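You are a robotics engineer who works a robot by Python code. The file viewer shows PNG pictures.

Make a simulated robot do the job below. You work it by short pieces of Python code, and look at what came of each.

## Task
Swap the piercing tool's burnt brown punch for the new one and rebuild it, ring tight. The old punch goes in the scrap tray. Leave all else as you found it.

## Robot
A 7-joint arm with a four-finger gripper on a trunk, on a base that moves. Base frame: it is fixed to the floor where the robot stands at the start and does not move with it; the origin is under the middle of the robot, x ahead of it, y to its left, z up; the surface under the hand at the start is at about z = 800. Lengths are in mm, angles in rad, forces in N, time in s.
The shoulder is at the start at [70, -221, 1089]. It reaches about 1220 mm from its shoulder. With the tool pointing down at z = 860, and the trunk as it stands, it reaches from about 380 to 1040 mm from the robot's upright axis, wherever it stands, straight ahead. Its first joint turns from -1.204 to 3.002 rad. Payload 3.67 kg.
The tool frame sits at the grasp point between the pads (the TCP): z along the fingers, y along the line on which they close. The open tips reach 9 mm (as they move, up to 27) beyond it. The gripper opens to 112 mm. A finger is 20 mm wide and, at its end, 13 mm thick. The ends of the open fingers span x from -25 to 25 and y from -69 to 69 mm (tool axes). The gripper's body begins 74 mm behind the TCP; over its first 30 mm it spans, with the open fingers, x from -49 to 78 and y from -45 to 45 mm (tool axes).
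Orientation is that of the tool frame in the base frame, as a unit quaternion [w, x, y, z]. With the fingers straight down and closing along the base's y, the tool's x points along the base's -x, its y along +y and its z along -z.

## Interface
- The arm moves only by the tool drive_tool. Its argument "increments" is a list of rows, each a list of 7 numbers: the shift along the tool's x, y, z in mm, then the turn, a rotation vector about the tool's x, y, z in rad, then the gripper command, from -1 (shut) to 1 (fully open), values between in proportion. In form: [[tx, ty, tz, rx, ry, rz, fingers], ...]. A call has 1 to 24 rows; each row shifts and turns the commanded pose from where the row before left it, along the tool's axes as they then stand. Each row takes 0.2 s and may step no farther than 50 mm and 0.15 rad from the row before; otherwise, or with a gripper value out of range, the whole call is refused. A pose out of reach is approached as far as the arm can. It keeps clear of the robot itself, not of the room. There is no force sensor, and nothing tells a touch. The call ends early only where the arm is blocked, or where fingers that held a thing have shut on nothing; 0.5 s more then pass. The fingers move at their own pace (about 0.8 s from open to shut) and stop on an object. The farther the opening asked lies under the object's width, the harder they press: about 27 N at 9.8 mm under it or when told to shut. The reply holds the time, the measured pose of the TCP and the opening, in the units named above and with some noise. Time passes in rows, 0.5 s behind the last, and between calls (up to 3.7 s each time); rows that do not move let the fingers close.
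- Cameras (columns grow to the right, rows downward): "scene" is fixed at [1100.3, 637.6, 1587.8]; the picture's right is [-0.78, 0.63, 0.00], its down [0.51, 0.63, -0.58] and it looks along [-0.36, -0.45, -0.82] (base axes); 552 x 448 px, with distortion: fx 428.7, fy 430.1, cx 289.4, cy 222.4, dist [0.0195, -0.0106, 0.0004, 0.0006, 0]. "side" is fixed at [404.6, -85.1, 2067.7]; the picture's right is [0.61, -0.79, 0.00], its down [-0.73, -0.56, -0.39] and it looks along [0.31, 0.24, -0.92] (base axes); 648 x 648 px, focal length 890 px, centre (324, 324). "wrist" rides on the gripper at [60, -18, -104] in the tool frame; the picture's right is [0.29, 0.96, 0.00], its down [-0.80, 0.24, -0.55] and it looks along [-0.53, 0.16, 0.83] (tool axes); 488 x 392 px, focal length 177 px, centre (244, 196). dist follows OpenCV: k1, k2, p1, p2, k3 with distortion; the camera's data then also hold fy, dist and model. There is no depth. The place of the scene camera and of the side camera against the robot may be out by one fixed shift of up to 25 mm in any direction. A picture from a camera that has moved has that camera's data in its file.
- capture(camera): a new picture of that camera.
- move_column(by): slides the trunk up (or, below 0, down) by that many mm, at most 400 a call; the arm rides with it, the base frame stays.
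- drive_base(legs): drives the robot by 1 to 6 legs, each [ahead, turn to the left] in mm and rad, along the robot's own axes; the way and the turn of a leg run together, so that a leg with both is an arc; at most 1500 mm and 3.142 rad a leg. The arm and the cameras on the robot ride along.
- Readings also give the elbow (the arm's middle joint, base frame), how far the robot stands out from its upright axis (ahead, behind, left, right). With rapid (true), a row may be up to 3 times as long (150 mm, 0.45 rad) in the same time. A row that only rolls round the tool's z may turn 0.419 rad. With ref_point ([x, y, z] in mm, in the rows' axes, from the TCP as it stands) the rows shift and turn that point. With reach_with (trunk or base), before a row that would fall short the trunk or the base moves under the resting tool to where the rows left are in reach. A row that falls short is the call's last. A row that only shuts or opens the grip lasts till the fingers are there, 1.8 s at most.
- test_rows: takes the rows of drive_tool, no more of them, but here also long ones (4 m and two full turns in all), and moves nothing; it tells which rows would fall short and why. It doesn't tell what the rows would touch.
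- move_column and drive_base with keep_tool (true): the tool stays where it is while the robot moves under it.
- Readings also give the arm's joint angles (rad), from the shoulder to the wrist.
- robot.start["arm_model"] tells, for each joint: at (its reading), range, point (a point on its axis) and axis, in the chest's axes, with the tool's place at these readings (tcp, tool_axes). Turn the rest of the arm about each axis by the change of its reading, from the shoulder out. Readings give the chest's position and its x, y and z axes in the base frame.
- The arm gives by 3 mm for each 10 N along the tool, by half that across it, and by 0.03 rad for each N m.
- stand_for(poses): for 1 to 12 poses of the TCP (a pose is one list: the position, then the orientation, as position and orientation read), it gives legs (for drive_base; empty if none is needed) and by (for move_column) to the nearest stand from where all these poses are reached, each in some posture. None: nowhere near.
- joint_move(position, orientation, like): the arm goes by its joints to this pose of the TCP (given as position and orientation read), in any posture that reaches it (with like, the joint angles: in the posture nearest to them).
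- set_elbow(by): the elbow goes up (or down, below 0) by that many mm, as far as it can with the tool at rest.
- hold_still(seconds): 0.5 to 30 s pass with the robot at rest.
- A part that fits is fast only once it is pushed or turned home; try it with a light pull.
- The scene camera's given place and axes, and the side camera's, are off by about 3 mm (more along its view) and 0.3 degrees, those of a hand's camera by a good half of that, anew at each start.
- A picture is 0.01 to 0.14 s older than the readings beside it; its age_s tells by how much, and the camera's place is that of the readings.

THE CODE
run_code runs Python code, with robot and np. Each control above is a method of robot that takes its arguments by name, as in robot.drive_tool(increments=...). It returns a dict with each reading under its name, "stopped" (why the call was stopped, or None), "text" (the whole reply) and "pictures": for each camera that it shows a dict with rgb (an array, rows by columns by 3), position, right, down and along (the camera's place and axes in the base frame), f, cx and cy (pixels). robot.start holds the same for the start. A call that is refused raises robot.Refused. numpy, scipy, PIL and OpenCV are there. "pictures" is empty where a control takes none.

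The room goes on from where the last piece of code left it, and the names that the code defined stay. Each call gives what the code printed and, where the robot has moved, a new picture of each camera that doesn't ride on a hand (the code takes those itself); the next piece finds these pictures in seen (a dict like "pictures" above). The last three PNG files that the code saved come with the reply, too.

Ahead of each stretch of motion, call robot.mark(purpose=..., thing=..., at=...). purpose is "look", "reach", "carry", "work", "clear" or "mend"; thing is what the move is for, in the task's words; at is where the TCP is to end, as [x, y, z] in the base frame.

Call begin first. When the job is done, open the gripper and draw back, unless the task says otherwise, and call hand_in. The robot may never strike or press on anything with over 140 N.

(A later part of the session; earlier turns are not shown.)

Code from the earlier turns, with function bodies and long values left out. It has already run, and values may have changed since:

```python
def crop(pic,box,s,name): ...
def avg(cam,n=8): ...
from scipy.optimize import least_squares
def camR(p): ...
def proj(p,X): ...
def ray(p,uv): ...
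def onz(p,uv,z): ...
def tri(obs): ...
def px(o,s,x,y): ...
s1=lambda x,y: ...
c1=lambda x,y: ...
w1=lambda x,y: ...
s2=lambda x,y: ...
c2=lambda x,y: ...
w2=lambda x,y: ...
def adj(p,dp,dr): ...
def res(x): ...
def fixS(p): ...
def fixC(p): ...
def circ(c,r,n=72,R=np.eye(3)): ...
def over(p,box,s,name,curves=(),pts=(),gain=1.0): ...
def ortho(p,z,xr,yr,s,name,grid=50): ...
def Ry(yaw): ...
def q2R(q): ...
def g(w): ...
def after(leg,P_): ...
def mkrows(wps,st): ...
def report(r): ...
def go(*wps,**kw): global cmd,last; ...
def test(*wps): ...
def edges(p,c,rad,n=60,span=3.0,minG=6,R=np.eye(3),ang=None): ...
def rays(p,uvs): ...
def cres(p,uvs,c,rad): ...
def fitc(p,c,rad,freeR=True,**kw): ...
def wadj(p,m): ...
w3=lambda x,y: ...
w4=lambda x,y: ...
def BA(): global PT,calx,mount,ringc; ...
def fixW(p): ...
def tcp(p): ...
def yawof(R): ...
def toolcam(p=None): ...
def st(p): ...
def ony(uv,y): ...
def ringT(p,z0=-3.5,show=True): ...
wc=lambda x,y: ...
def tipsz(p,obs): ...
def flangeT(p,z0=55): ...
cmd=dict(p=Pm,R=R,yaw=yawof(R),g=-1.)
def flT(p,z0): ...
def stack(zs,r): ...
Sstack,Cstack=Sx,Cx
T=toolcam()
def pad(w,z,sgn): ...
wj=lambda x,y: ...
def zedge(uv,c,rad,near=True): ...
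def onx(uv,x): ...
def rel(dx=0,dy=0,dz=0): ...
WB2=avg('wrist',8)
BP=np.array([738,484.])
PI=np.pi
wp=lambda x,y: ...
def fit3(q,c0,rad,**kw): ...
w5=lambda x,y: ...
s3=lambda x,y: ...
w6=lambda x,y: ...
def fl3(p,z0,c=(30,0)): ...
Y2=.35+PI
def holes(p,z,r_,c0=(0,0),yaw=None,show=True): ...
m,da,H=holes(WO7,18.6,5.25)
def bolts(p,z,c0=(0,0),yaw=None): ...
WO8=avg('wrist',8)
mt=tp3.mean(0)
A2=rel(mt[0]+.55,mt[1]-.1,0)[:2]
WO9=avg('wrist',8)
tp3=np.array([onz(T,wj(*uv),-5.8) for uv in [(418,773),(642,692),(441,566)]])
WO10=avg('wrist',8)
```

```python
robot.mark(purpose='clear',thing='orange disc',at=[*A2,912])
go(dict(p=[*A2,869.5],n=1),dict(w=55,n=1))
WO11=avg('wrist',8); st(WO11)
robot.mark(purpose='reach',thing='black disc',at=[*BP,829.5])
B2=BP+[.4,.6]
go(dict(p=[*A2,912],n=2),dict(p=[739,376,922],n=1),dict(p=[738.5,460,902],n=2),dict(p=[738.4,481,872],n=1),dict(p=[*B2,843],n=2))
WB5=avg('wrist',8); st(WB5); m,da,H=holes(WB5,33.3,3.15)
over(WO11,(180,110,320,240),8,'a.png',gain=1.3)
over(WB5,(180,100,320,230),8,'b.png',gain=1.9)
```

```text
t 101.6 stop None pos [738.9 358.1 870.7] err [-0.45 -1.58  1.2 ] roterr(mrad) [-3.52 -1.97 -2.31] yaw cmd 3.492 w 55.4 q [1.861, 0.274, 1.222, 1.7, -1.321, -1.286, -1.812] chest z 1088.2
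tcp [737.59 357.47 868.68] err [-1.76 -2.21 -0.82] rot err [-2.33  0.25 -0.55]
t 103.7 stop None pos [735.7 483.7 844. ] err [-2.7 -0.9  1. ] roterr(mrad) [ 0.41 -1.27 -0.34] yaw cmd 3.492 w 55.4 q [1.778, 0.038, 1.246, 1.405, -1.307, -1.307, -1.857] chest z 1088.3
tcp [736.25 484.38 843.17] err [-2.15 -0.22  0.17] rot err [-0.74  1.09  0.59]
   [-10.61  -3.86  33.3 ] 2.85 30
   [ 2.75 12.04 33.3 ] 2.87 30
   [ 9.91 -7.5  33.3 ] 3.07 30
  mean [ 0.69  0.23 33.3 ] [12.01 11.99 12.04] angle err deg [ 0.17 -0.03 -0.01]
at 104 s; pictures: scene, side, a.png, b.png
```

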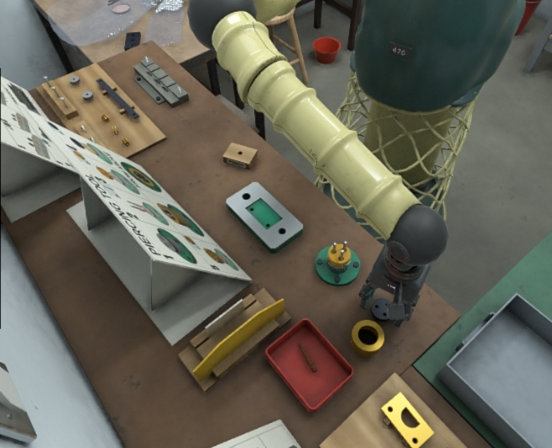

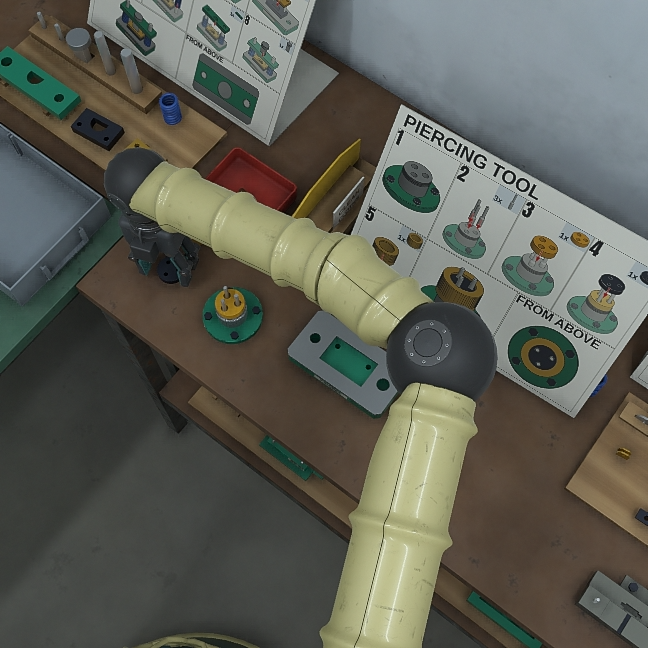

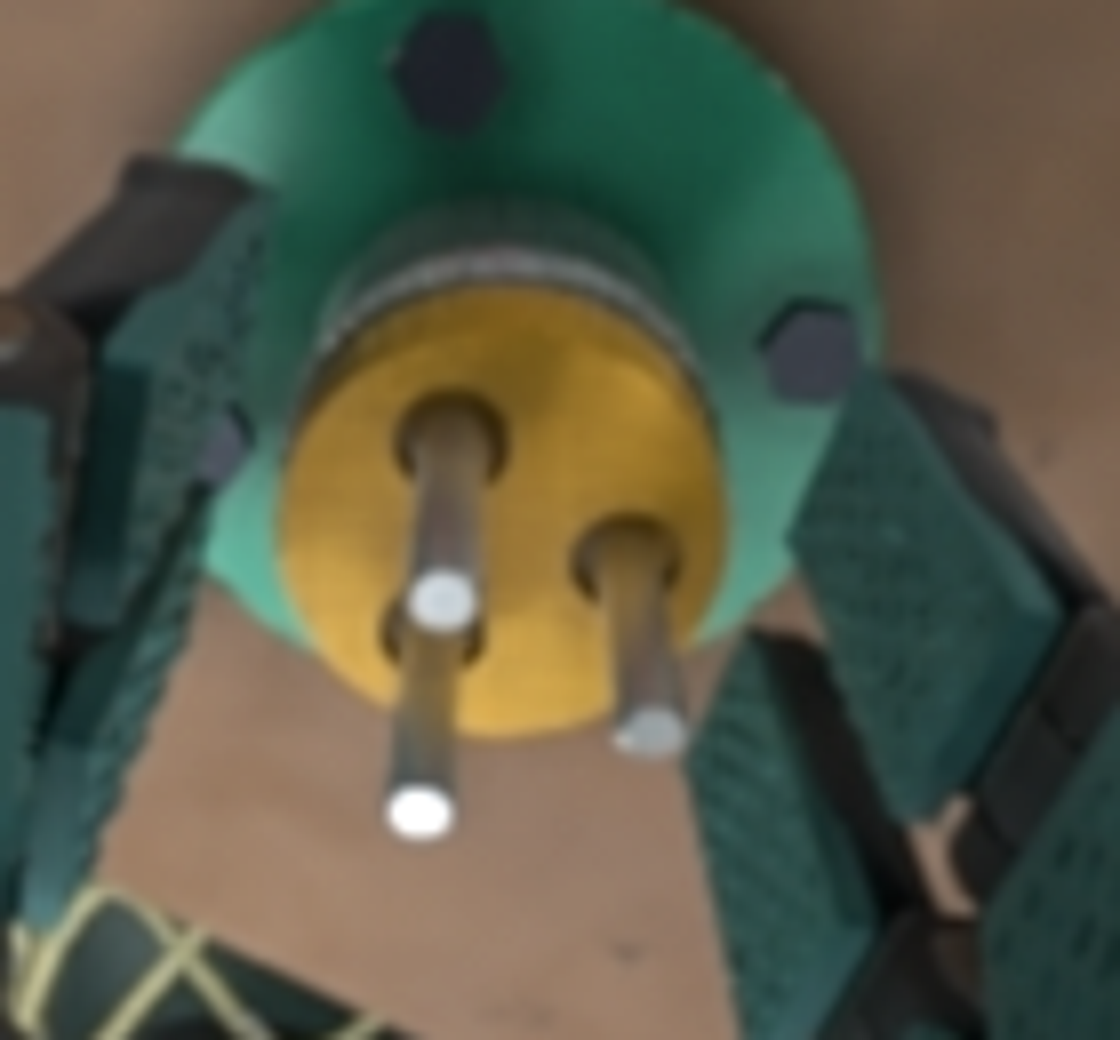

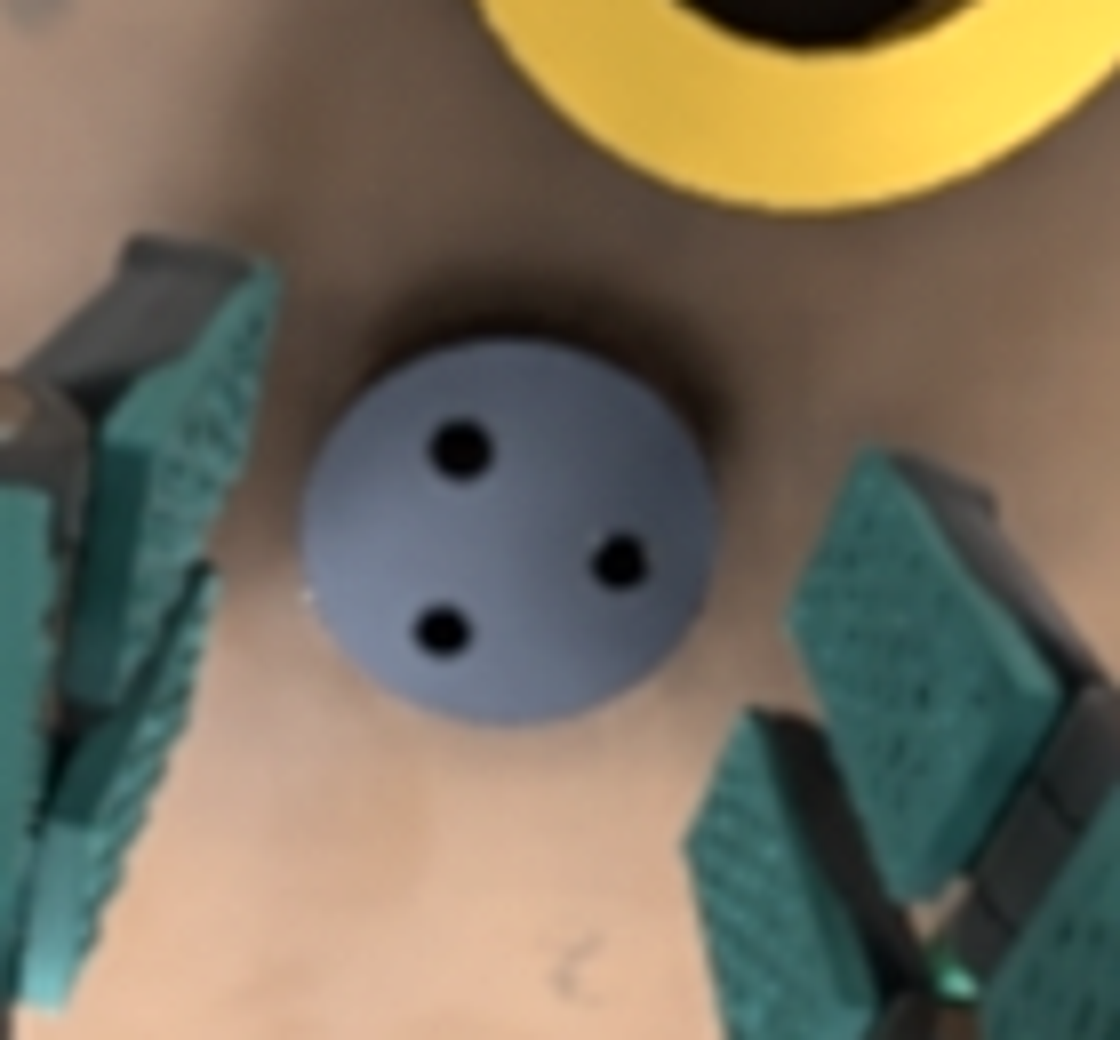

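```python
tp=rel(m[0]+.2,m[1],0)
go(dict(p=[*tp[:2],829.5],n=2,w=51),dict(w=0,n=1))
WB6=avg('wrist',8); st(WB6); mB,daB,HB=holes(WB6,20.3,3.1)
robot.mark(purpose='carry',thing='black disc',at=[*A2,882])
go(dict(p=[*cmd['p'][:2],850],n=1),dict(p=[739,474,892],n=1),dict(p=[739,445,926],n=1),dict(p=[739.3,372,940],n=2),dict(p=[*A2,934],n=1),dict(p=[*A2,913],n=3))
WB7=avg('wrist',12); st(WB7); m,da,H=holes(WB7,20.3,3.1); print(flT(WB7,104),bolts(WB7,99.3))
over(WB7,(180,95,320,225),8,'a.png',gain=1.9)
```

```text
t 105.6 stop None pos [738.2 484.  830.2] err [-1.11 -0.69  0.7 ] roterr(mrad) [-3.87  0.   -0.34] yaw cmd 3.492 w 42.3 q [1.768, 0.033, 1.23, 1.4, -1.311, -1.29, -1.859] chest z 1088.3
tcp [737.3  483.69 829.23] err [-2.   -1.01 -0.27] rot err [-1.5  -0.29  0.91]
   [-11.35  -4.    20.3 ] 2.96 30
   [ 2.29 12.   20.3 ] 3.1 30
   [ 9.3  -7.71 20.3 ] 3.11 30
  mean [ 0.08  0.1  20.3 ] [12.14 12.11 12.08] angle err deg [0.34 0.56 0.29]
t 107.8 stop None pos [738.9 359.5 912.5] err [-0.45 -0.18 -0.5 ] roterr(mrad) [-3.87  0.   -0.34] yaw cmd 3.492 w 42.3 q [1.899, 0.283, 1.257, 1.696, -1.278, -1.33, -1.826] chest z 1088.2
tcp [738.56 359.01 913.38] err [-0.79 -0.67  0.38] rot err [-2.    0.5  -0.64]
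   [-11.36  -4.02  20.3 ] 2.97 22
   [ 1.51 12.28 20.3 ] 2.52 24
   [ 9.35 -7.8  20.3 ] 3.2 24
  mean [-0.16  0.16 20.3 ] [11.95 12.24 12.4 ] angle err deg [-0.38 -2.07 -0.06]
[ -0.8    0.29 107.34] (array([-0.48, -0.5 , 99.3 ]), array([-1.  ,  0.16,  0.  ]))
at 108 s; pictures: scene, side, a.png
```

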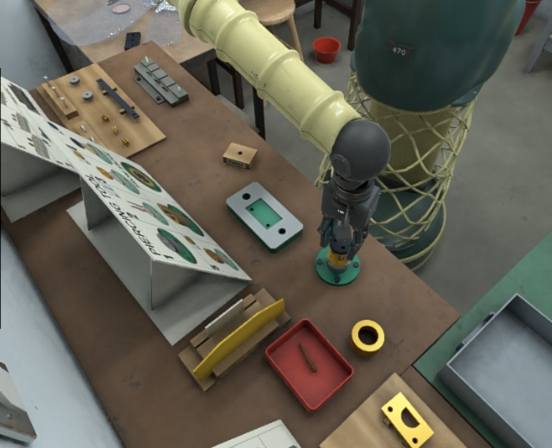

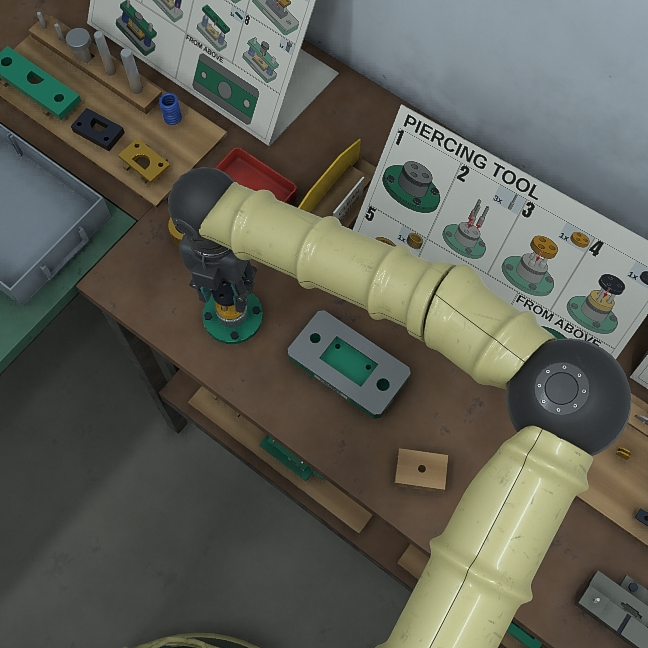

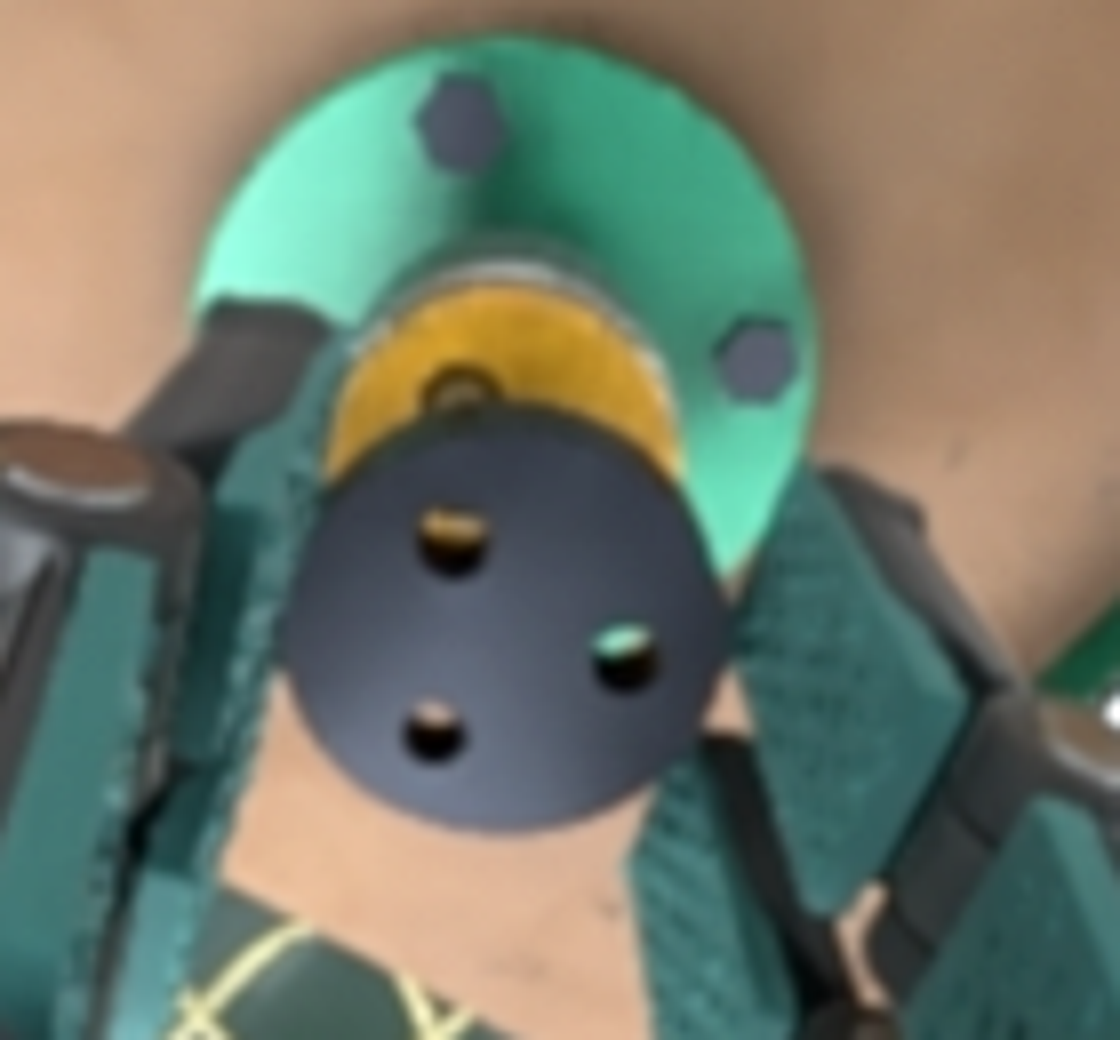

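```python
for nm,p,z,yaw,a in [('WB2',WB2,912.3,.35,PI),('WB7',WB7,913,Y2,PI/3)]:
    q=toolcam(p); d=Ry(yaw).T@[12*np.cos(a),12*np.sin(a),0]; zo=z-851.4
    c,r_,e=fitc(q,np.r_[0,0,zo]+d,5.25,freeR=False,span=1.3,n=20,ang=(-1.5,.9)); print(nm,'hole->axis',c-d,len(e))
    e=np.r_[edges(q,[0,0,zo],22.2,n=14,span=1.5,ang=(-1.85,-1.45)),edges(q,[0,0,zo],22.2,n=14,span=1.5,ang=(.9,1.3))]
    o=least_squares(lambda x:np.r_[cres(q,e,np.r_[x[:2],zo],x[2]),x[0]-.3*x[1]],[0,0,22.2],loss='cauchy',f_scale=.3); print('  sides',o.x,len(e))
    c,r_,e=fitc(q,[0,0,zo+12],22.2,freeR=False,span=1.2,n=20,ang=(-1.0,.4)); print('  foot',c)
    c,r_,e=fitc(q,[0,0,z-809],46,freeR=False,span=2,n=40,ang=(-1.7,1.3)); print('  flange',c)
    c,r_,e=fitc(q,[0,0,20.5],22.2,span=2,n=40,ang=(1.7,3.9),freeR=False); print('  black',c)
    over(q,(210,115,280,185),15,'a.png' if nm=='WB2' else 'b.png',[circ([0,0,zo],22.2),circ(np.r_[0,0,zo]+d,5.25)],gain=1.3 if nm=='WB2' else 1.9)
```

```text
WB2 hole->axis [-0.28 -0.4  60.9 ] 20
  sides [ 0.27 -0.03 22.05] 23
  foot [ 0.35  0.48 72.9 ]
  flange [  0.18  -0.64 103.3 ]
  black [ 0.21 -0.17 20.5 ]
WB7 hole->axis [-0.07 -0.24 61.6 ] 20
  sides [ 0.05  0.01 22.02] 21
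  foot [-0.56 -0.21 73.6 ]
  flange [ -0.75   0.23 104.  ]
  black [ 0.32 -0.14 20.5 ]
at 108 s; pictures: a.png, b.png
```

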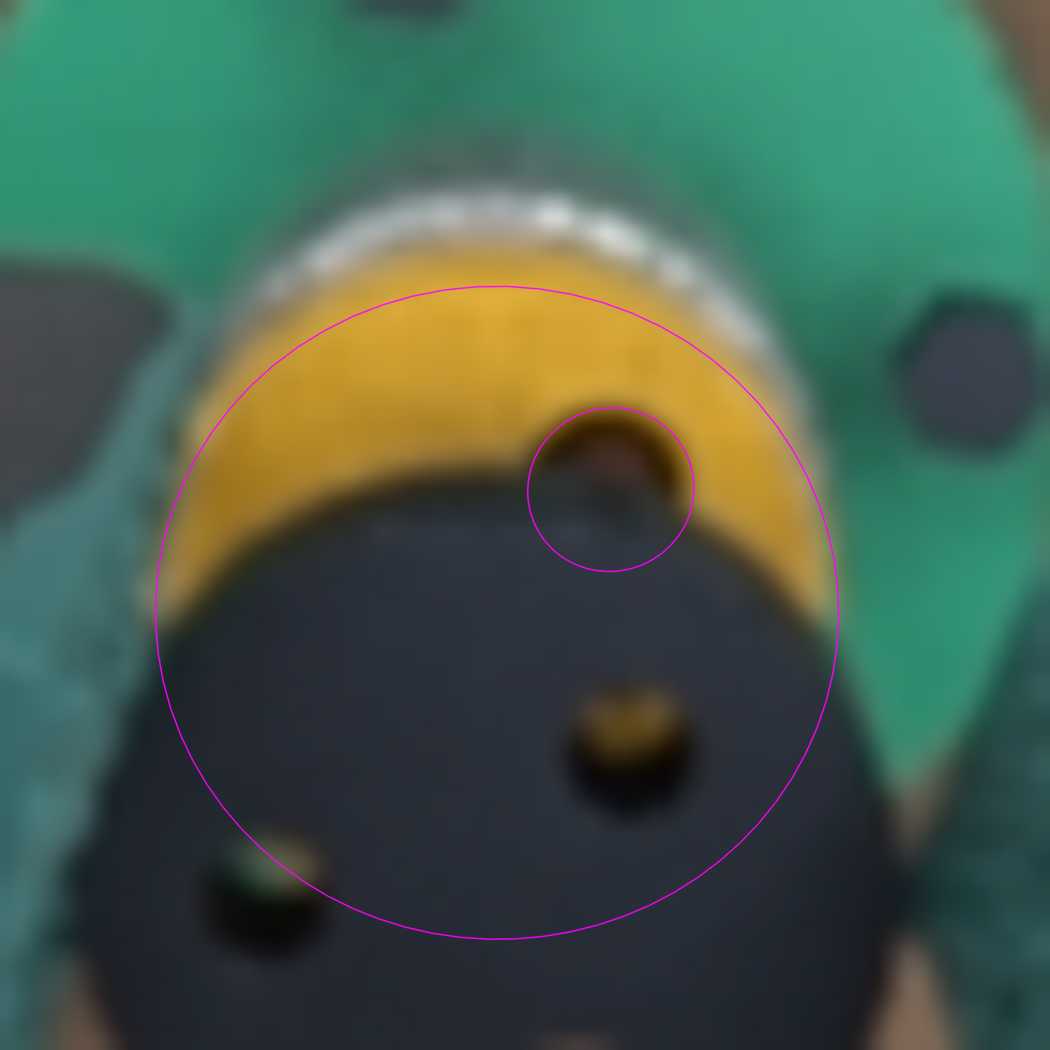

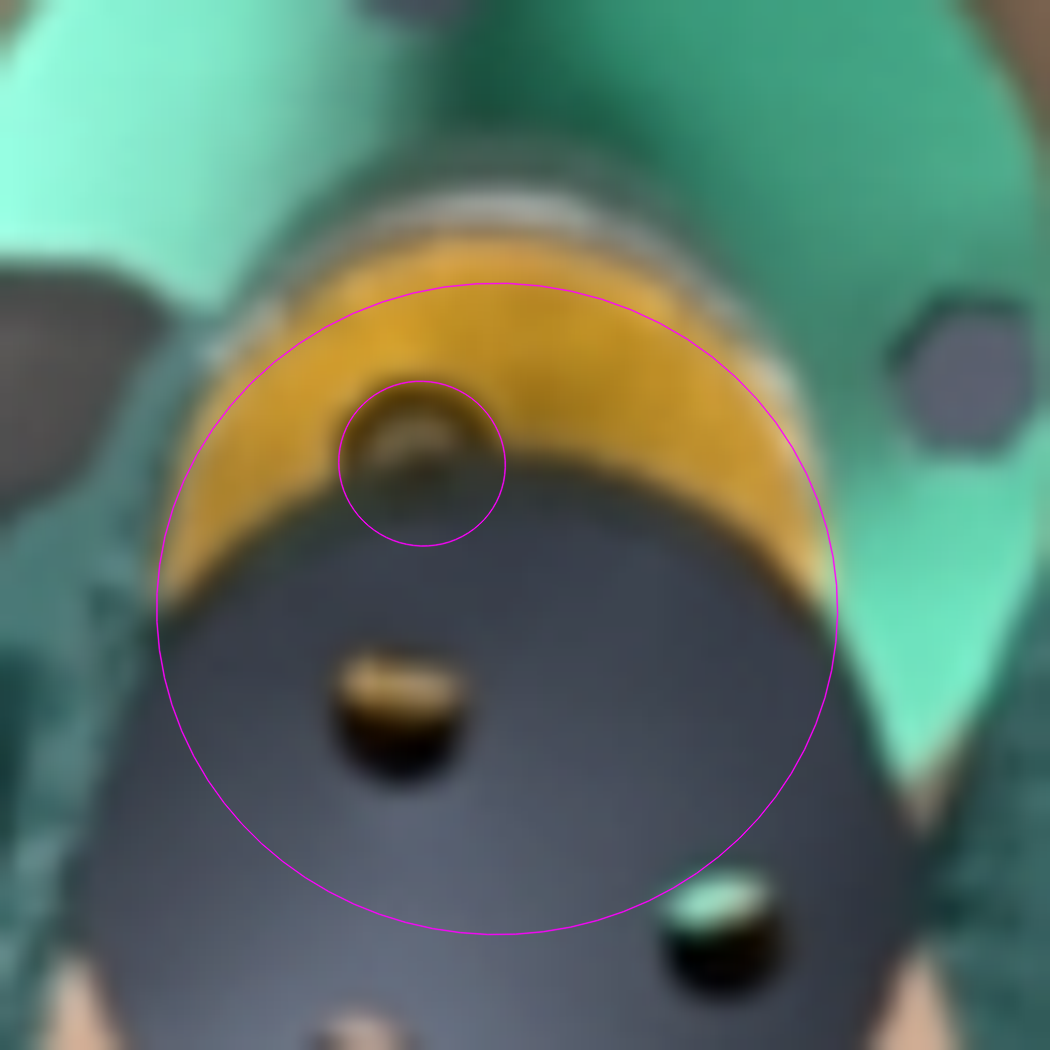

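```python
A3=rel(-.25,-.1,0)[:2]
go(dict(p=[*A3,905.5],n=4))
WB8=avg('wrist',8); st(WB8); print(flT(WB8,97),bolts(WB8,92))
over(WB8,(180,95,320,225),8,'a.png',gain=1.9)
```

```text
t 108.9 stop None pos [737.9 358.1 905.1] err [-1.18 -1.59 -0.4 ] roterr(mrad) [ 0.06  0.7  -0.34] yaw cmd 3.492 w 42.3 q [1.885, 0.284, 1.26, 1.698, -1.292, -1.33, -1.82] chest z 1087.8
tcp [739.11 358.06 905.09] err [ 0.03 -1.63 -0.41] rot err [-1.51  1.04 -0.59]
[-0.72 -0.01 99.41] (array([-0.45, -0.83, 92.  ]), array([-0.76,  0.59,  0.  ]))
at 109 s; pictures: scene, side, a.png
```

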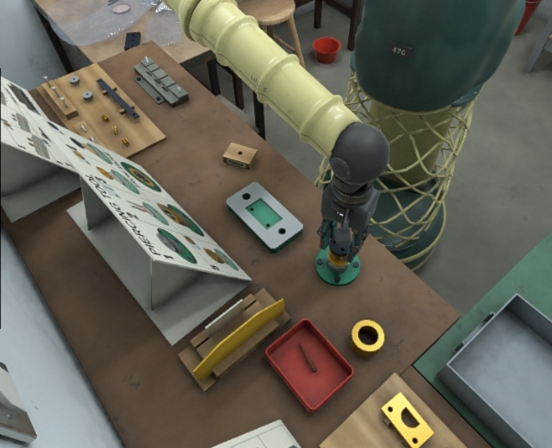

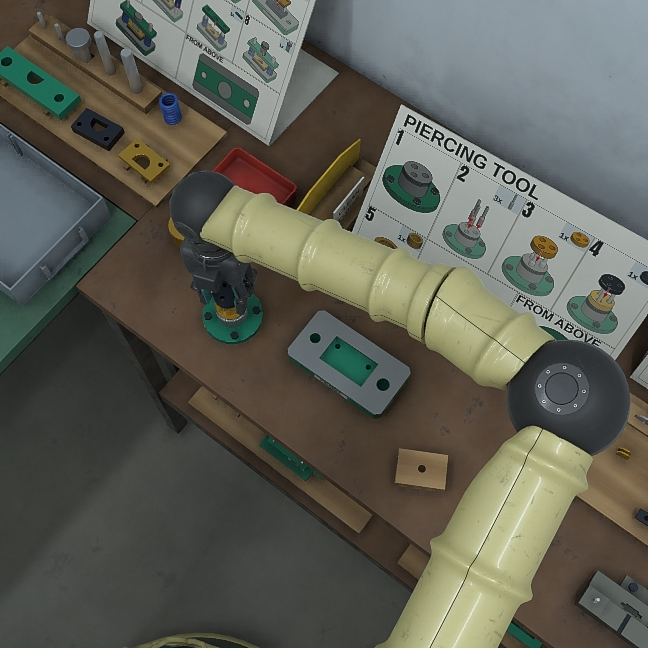

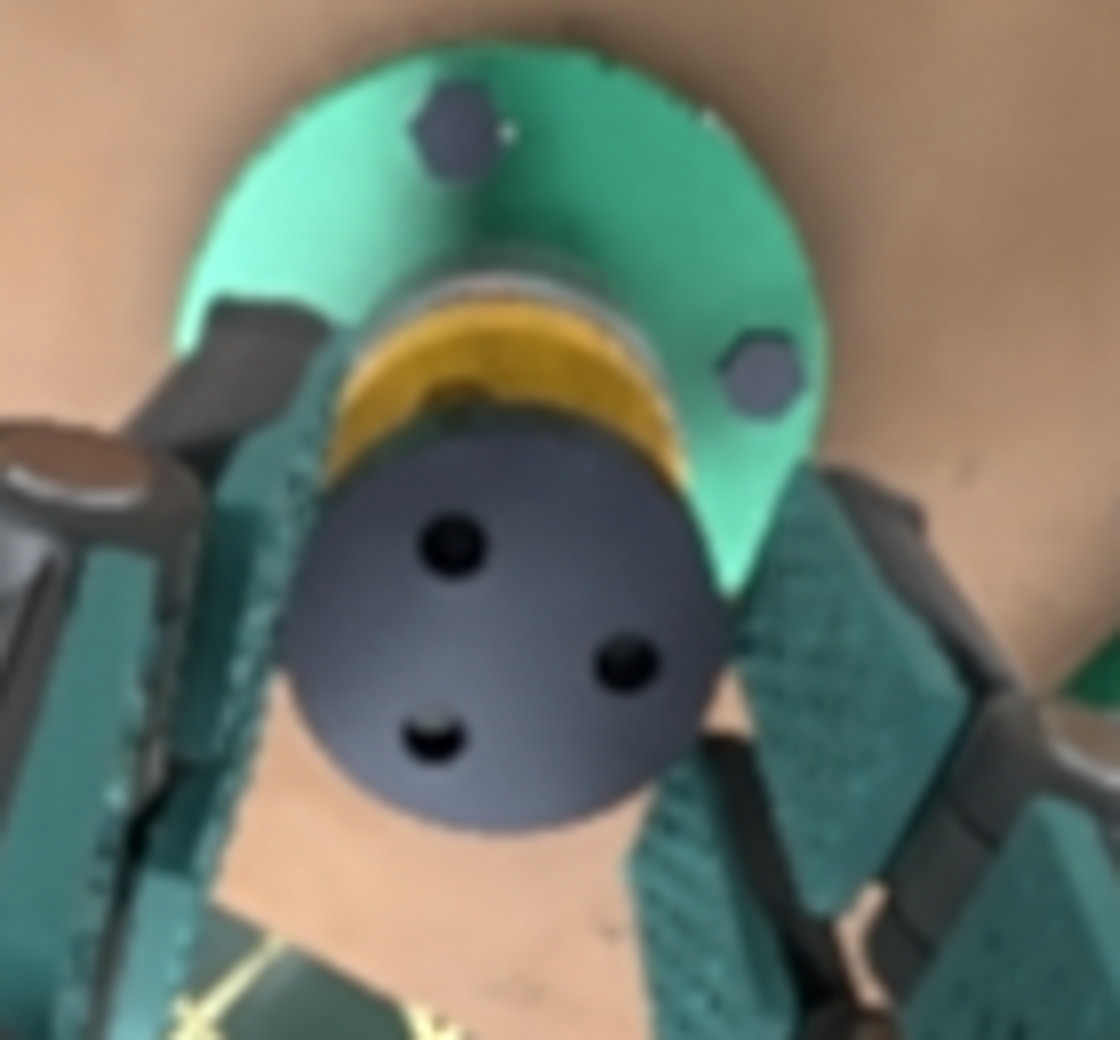

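```python
robot.mark(purpose='work',thing='black disc',at=[*A3,882])
go(dict(p=[*A3,896],n=2))
if last['position'][2]<898.5:
    go(dict(p=[*A3,878.5],n=4))
WB9=avg('wrist',8); st(WB9); print(flT(WB9,74))
over(WB9,(180,110,320,240),8,'a.png',gain=1.7)
```

```text
t 109.6 stop None pos [737.8 358.2 896.5] err [-1.28 -1.49  0.5 ] roterr(mrad) [ 0.06  0.7  -0.34] yaw cmd 3.492 w 42.3 q [1.88, 0.281, 1.251, 1.7, -1.299, -1.318, -1.819] chest z 1087.8
t 110.6 stop None pos [738.2 357.1 881.1] err [-0.88 -2.59  2.6 ] roterr(mrad) [ 0.41 -1.27 -0.34] yaw cmd 3.492 w 42.3 q [1.869, 0.278, 1.234, 1.702, -1.311, -1.299, -1.815] chest z 1087.9
tcp [739.29 358.05 881.76] err [ 0.2  -1.64  3.26] rot err [-1.77  0.22 -0.83]
[-0.38 -0.26 76.85]
at 111 s; pictures: scene, side, a.png
```

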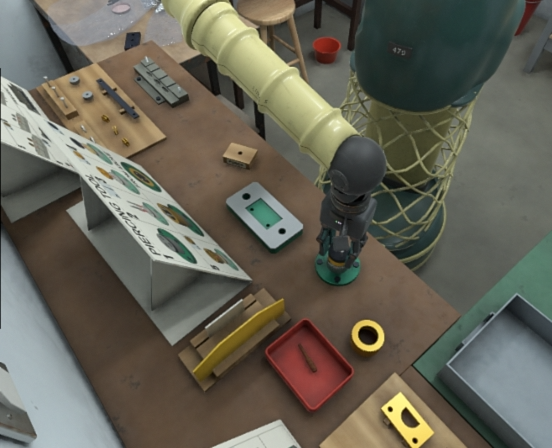

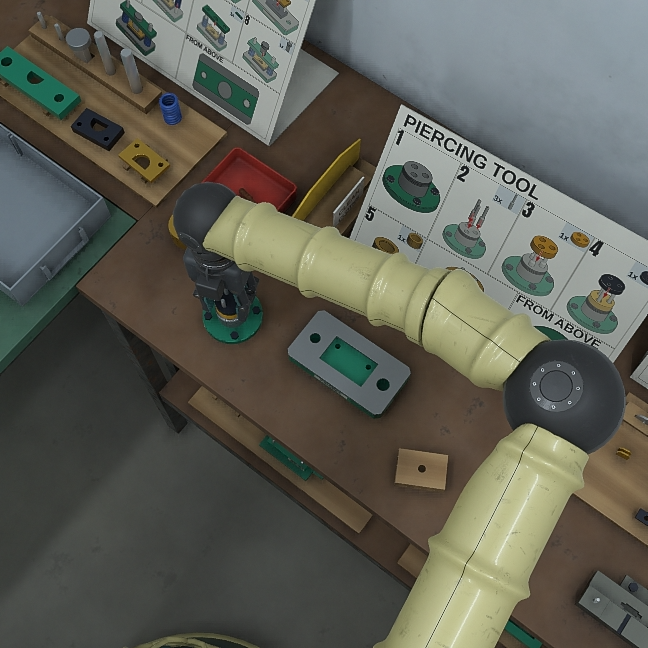

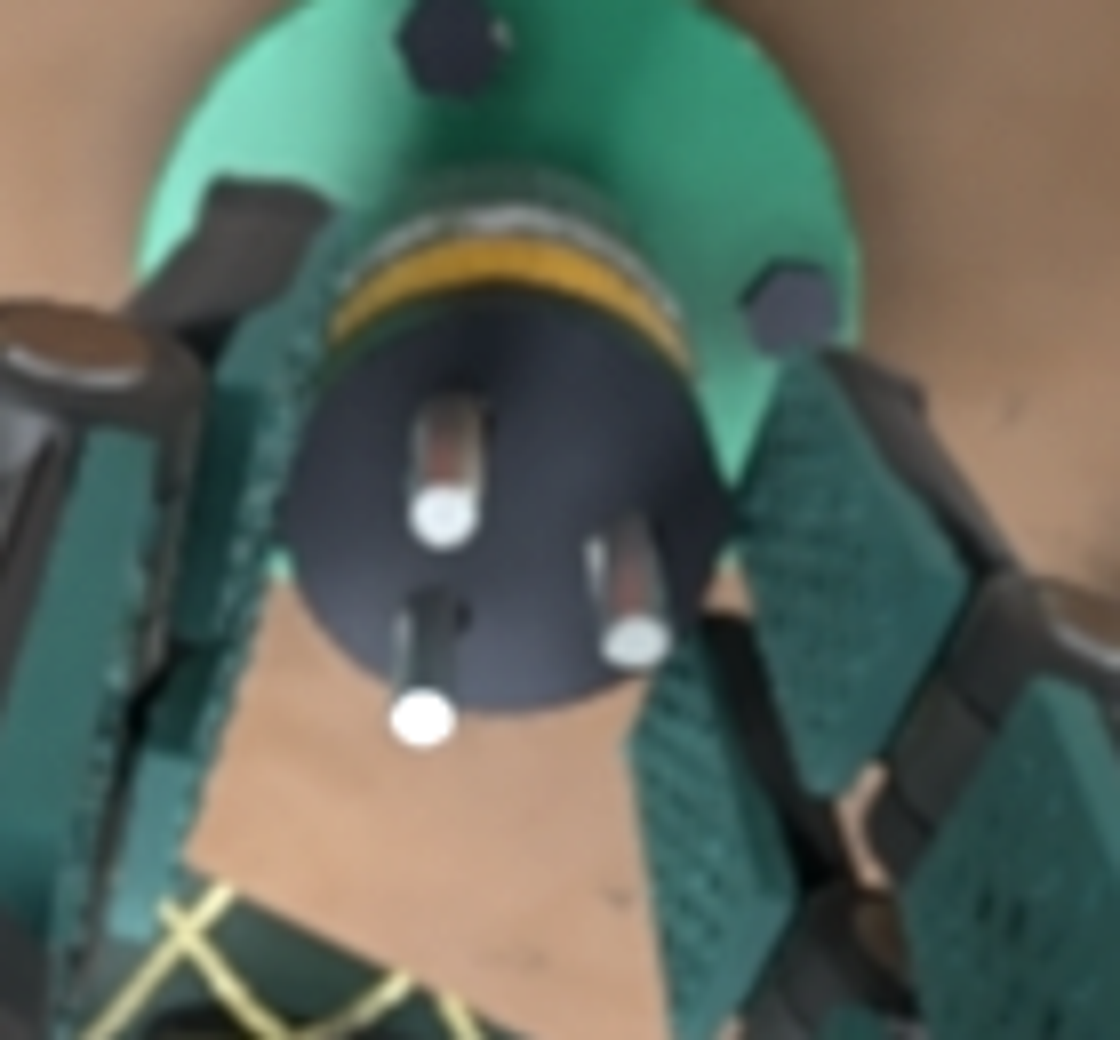

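```python
robot.mark(purpose='clear',thing='black disc',at=[*A3,912])
go(dict(p=[*A3,881],n=1),dict(w=58,n=1))
WB10=avg('wrist',6)
R2=np.array([806,507.5])
robot.mark(purpose='reach',thing='ring',at=[*R2,828.5])
w=[dict(p=[*A3,910],n=2),dict(p=[747,378,921],n=1,w=66),dict(p=[795,484,908],n=3,w=74),dict(p=[805,505,880],n=1),dict(p=[*R2,862],n=1),dict(p=[*R2,828.5],n=2)]
test(*w); go(*w)
WR=avg('wrist',8); st(WR); rt=ringT(WR)
over(WR,(120,80,380,290),4,'a.png',gain=1.3)
Cx=avg('scene');Sx=avg('side')
a=np.hstack([Sstack['rgb'][275:339,200:264],Sx['rgb'][275:339,200:264]]);b=np.hstack([Cstack['rgb'][225:289,305:369],Cx['rgb'][225:289,305:369]])
crop(np.clip(np.vstack([a,b])*1.4,0,255).astype(np.uint8),(0,0,128,128),9,'b.png')
```

```text
t 111.3 stop None pos [738.5 357.  880.8] err [-0.58 -2.69 -0.2 ] roterr(mrad) [-1.21 -3.58  1.99] yaw cmd 3.492 w 57.6 q [1.871, 0.278, 1.232, 1.703, -1.309, -1.297, -1.815] chest z 1087.8
10 every row is in reach
t 113.7 stop None pos [804.7 506.8 829. ] err [-1.3 -0.7  0.5] roterr(mrad) [ 0.41 -1.27 -0.34] yaw cmd 3.492 w 73.6 q [1.726, -0.012, 1.243, 1.185, -1.299, -1.333, -2.014] chest z 1087.7
tcp [805.33 507.34 830.09] err [-0.67 -0.16  1.59] rot err [2.63 0.21 0.41]
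ring in tool [ 1.8  -0.27 -2.9 ] base [806.93 508.22 832.99]
at 114 s; pictures: scene, side, a.png, b.png
```

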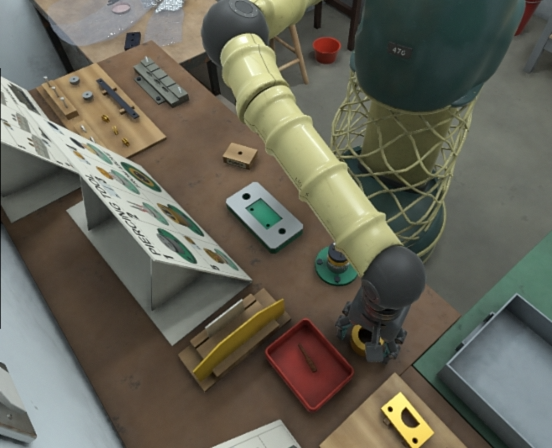

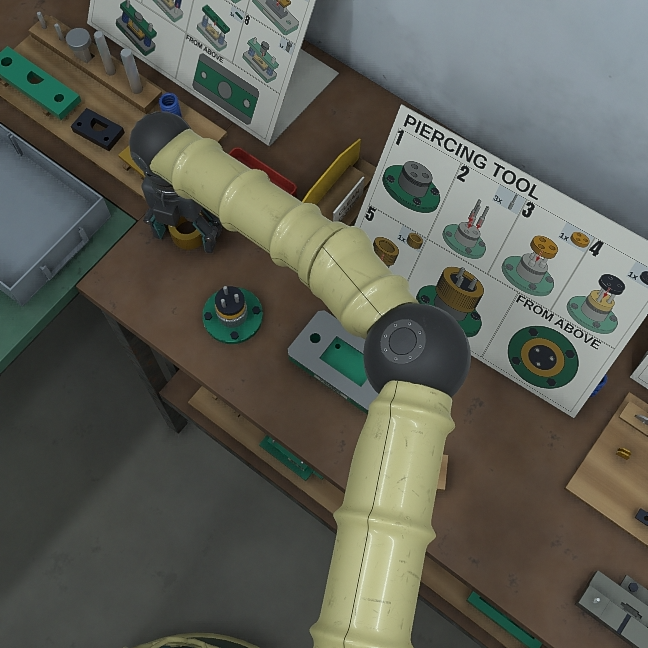

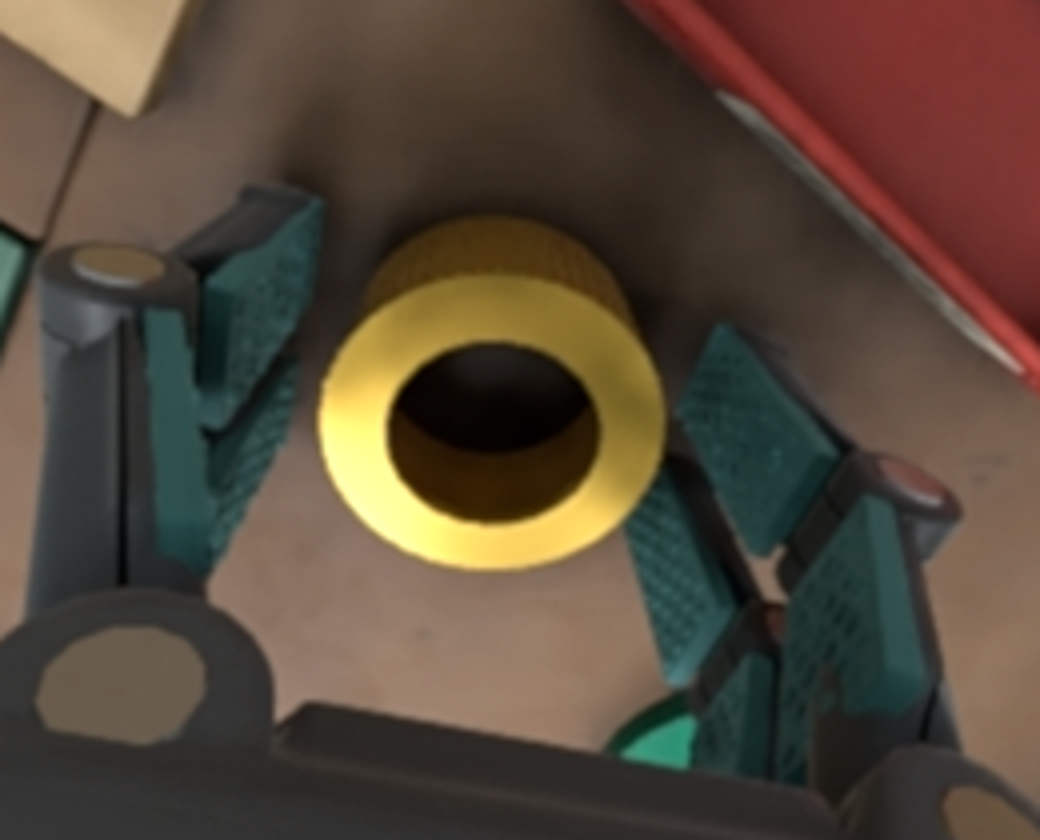

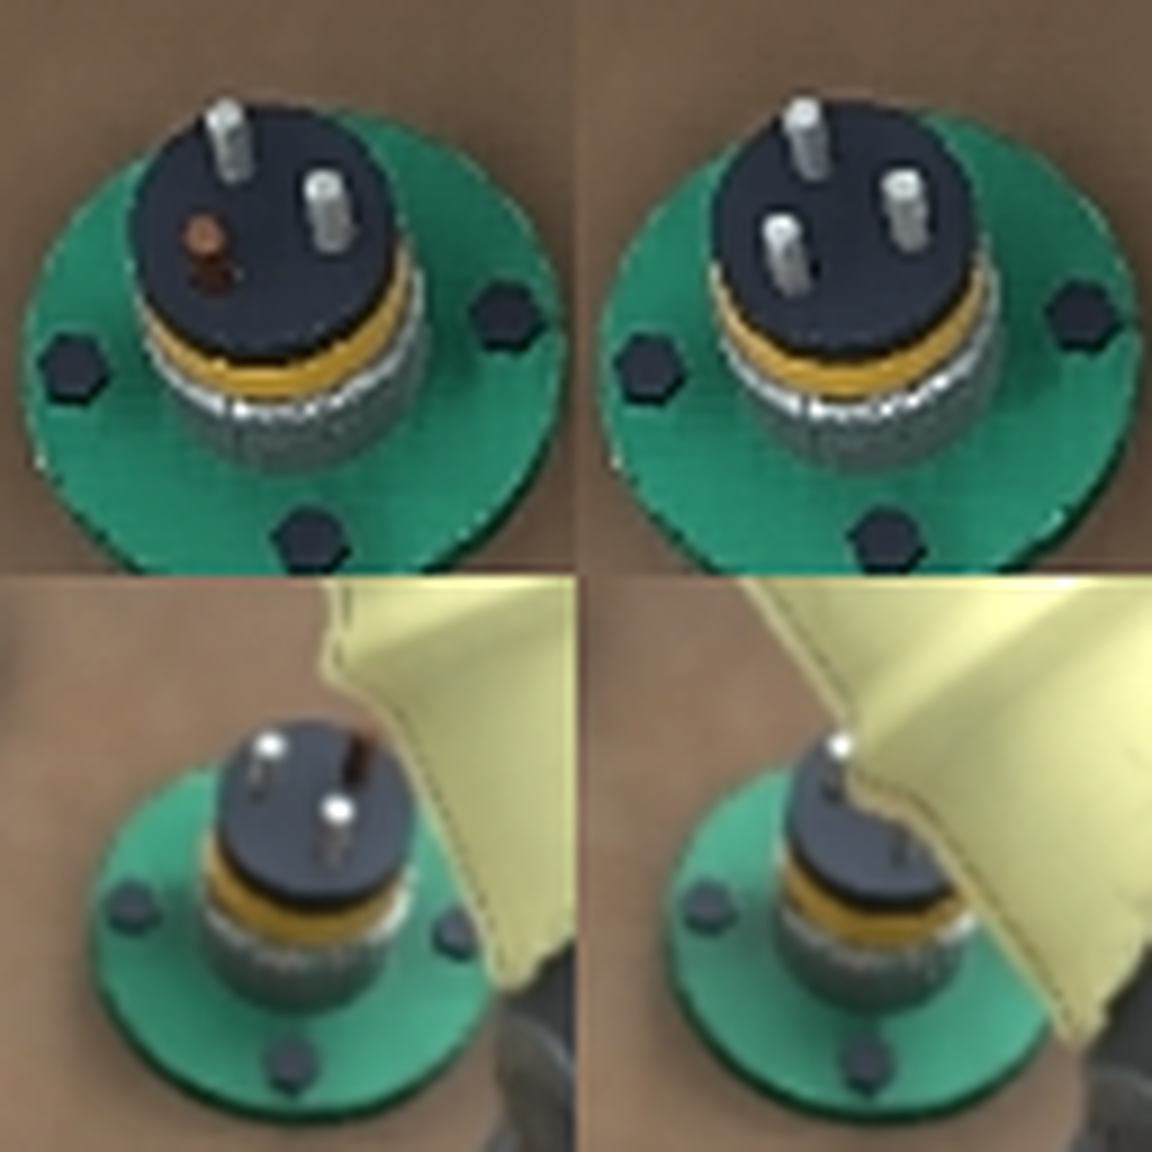

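```python
tp=rel(1.7,-.27,.5)
go(dict(p=tp,n=1,w=66),dict(w=0,n=1))
WR1=avg('wrist',6); rt=ringT(WR1)
A4=np.array([739.0,359.5])
robot.mark(purpose='carry',thing='ring',at=[*A4,870])
w=[dict(p=[*tp[:2],852],n=1),dict(p=[800,494,900],n=2,yaw=3.78),dict(p=[785,460,928],n=1,yaw=3.92),dict(p=[744,371,936],n=3,yaw=4.35),dict(p=[*A4,928],n=1,yaw=4.49),dict(p=[*A4,895],n=3,yaw=4.55)]
test(*w); go(*w)
WR2=avg('wrist',8); st(WR2); rt=ringT(WR2); print(flT(WR2,86),bolts(WR2,81.3))
over(WR2,(170,95,330,245),7,'a.png',gain=1.5)
```

```text
t 114.8 stop None pos [806.2 506.9 829.8] err [-1.3  -1.44  1.8 ] roterr(mrad) [-1.56 -1.62 -0.34] yaw cmd 3.492 w 54.4 q [1.726, -0.014, 1.241, 1.18, -1.299, -1.333, -2.019] chest z 1087.7
ring in tool [ 0.33  0.12 -3.32] base [806.59 507.07 832.41]
11 every row is in reach
t 117.5 stop None pos [736.6 357.1 895. ] err [-2.4 -2.4  0. ] roterr(mrad) [-0.34  0.33 -0.96] yaw cmd 4.550 w 54.4 q [1.812, 0.3, 1.333, 1.702, -1.36, -1.388, -2.857] chest z 1088.1
tcp [737.94 358.86 895.91] err [-1.06 -0.64  0.91] rot err [-2.68  2.5  -0.16]
ring in tool [ 0.27  0.11 -3.34] base [738.1  359.13 899.25]
[ 0.75 -0.13 83.57] (array([ 0.23, -0.17, 81.3 ]), array([-0.12, -0.12,  0.  ]))
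at 117 s; pictures: scene, side, a.png
```

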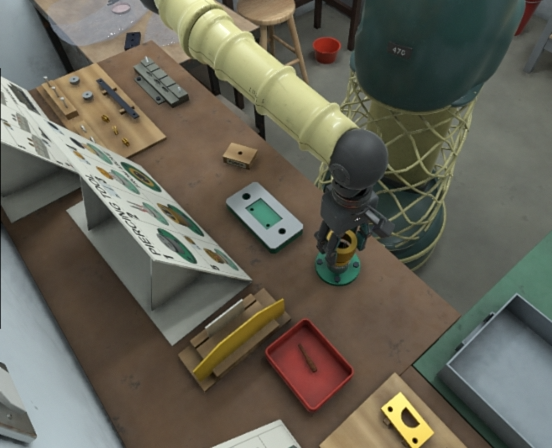

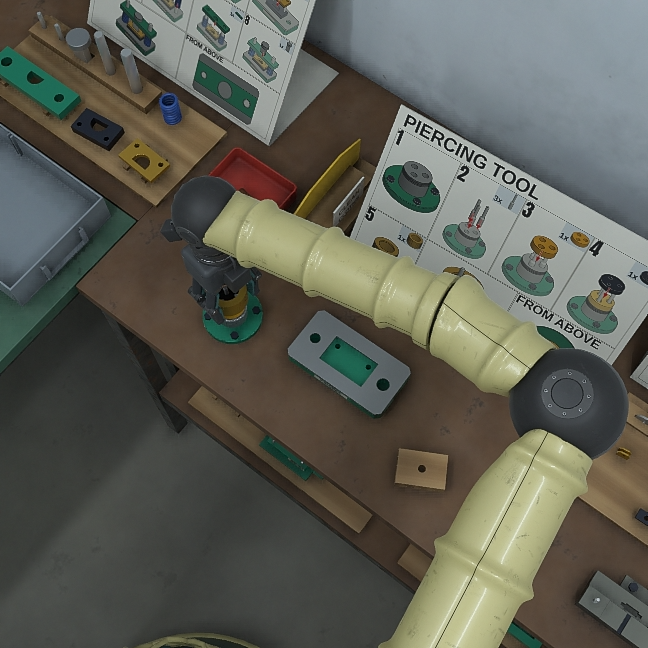

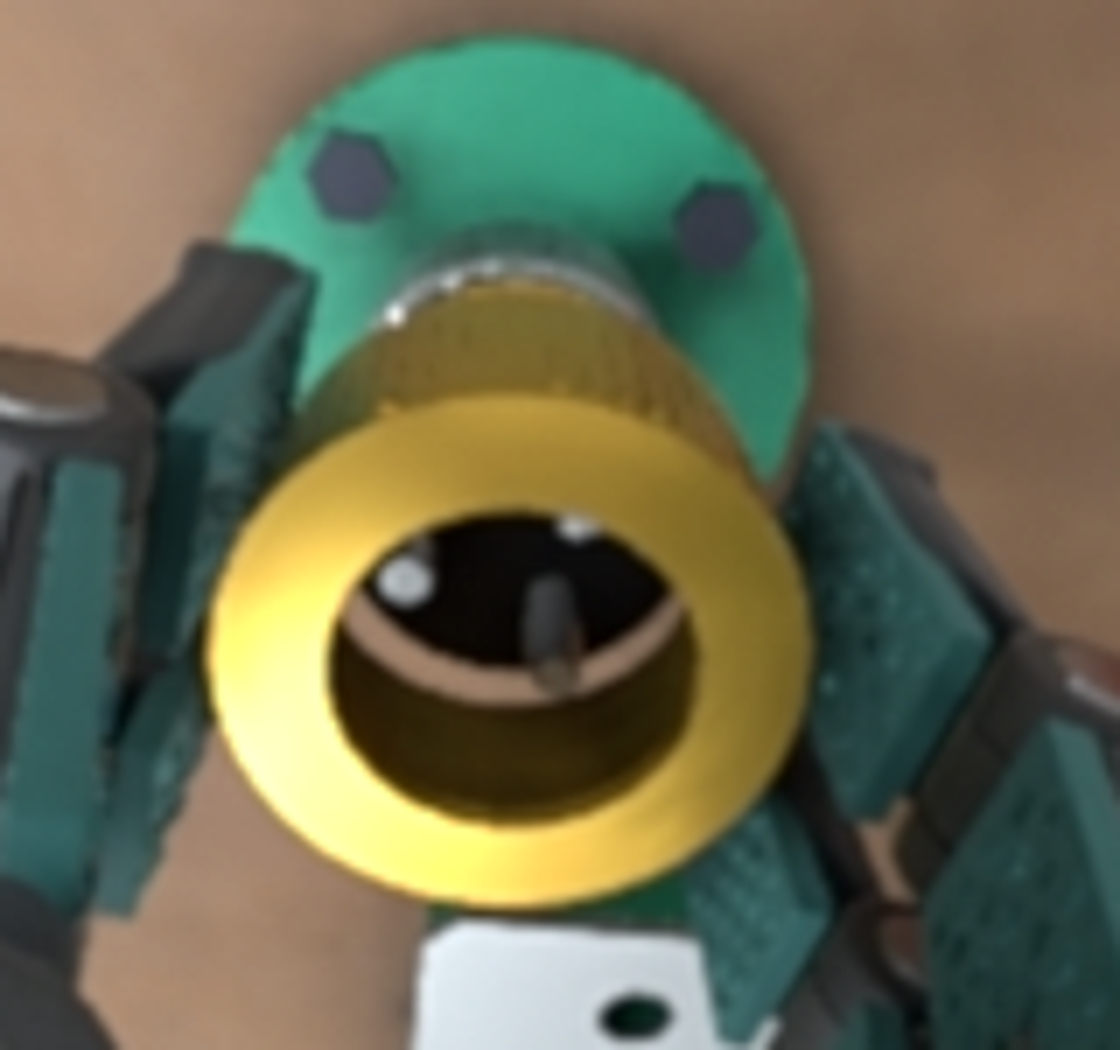

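```python
go(dict(p=[*A4,886],n=2))
if last['position'][2]<888.3:
    go(dict(p=[*A4,867],n=4))
WR3=avg('wrist',8); st(WR3); rt=ringT(WR3); print(flT(WR3,60))
over(WR3,(120,80,380,290),4,'a.png',gain=1.2)
```

```text
t 118.2 stop None pos [738.4 357.9 887. ] err [-0.6 -1.6  1. ] roterr(mrad) [-0.34  0.33 -0.96] yaw cmd 4.550 w 54.4 q [1.806, 0.298, 1.323, 1.702, -1.368, -1.374, -2.857] chest z 1088.1
t 119.3 stop None pos [736.6 357.1 869.6] err [-2.4 -2.4  2.6] roterr(mrad) [-1.86 -0.96 -0.96] yaw cmd 4.550 w 54.4 q [1.784, 0.297, 1.314, 1.703, -1.393, -1.361, -2.85] chest z 1087.8
tcp [737.42 358.43 869.28] err [-1.58 -1.07  2.28] rot err [-1.94  0.32 -1.  ]
ring in tool [ 0.15  0.06 -3.11] base [737.5  358.58 872.39]
[ 0.66 -0.17 57.14]
at 119 s; pictures: scene, side, a.png
```

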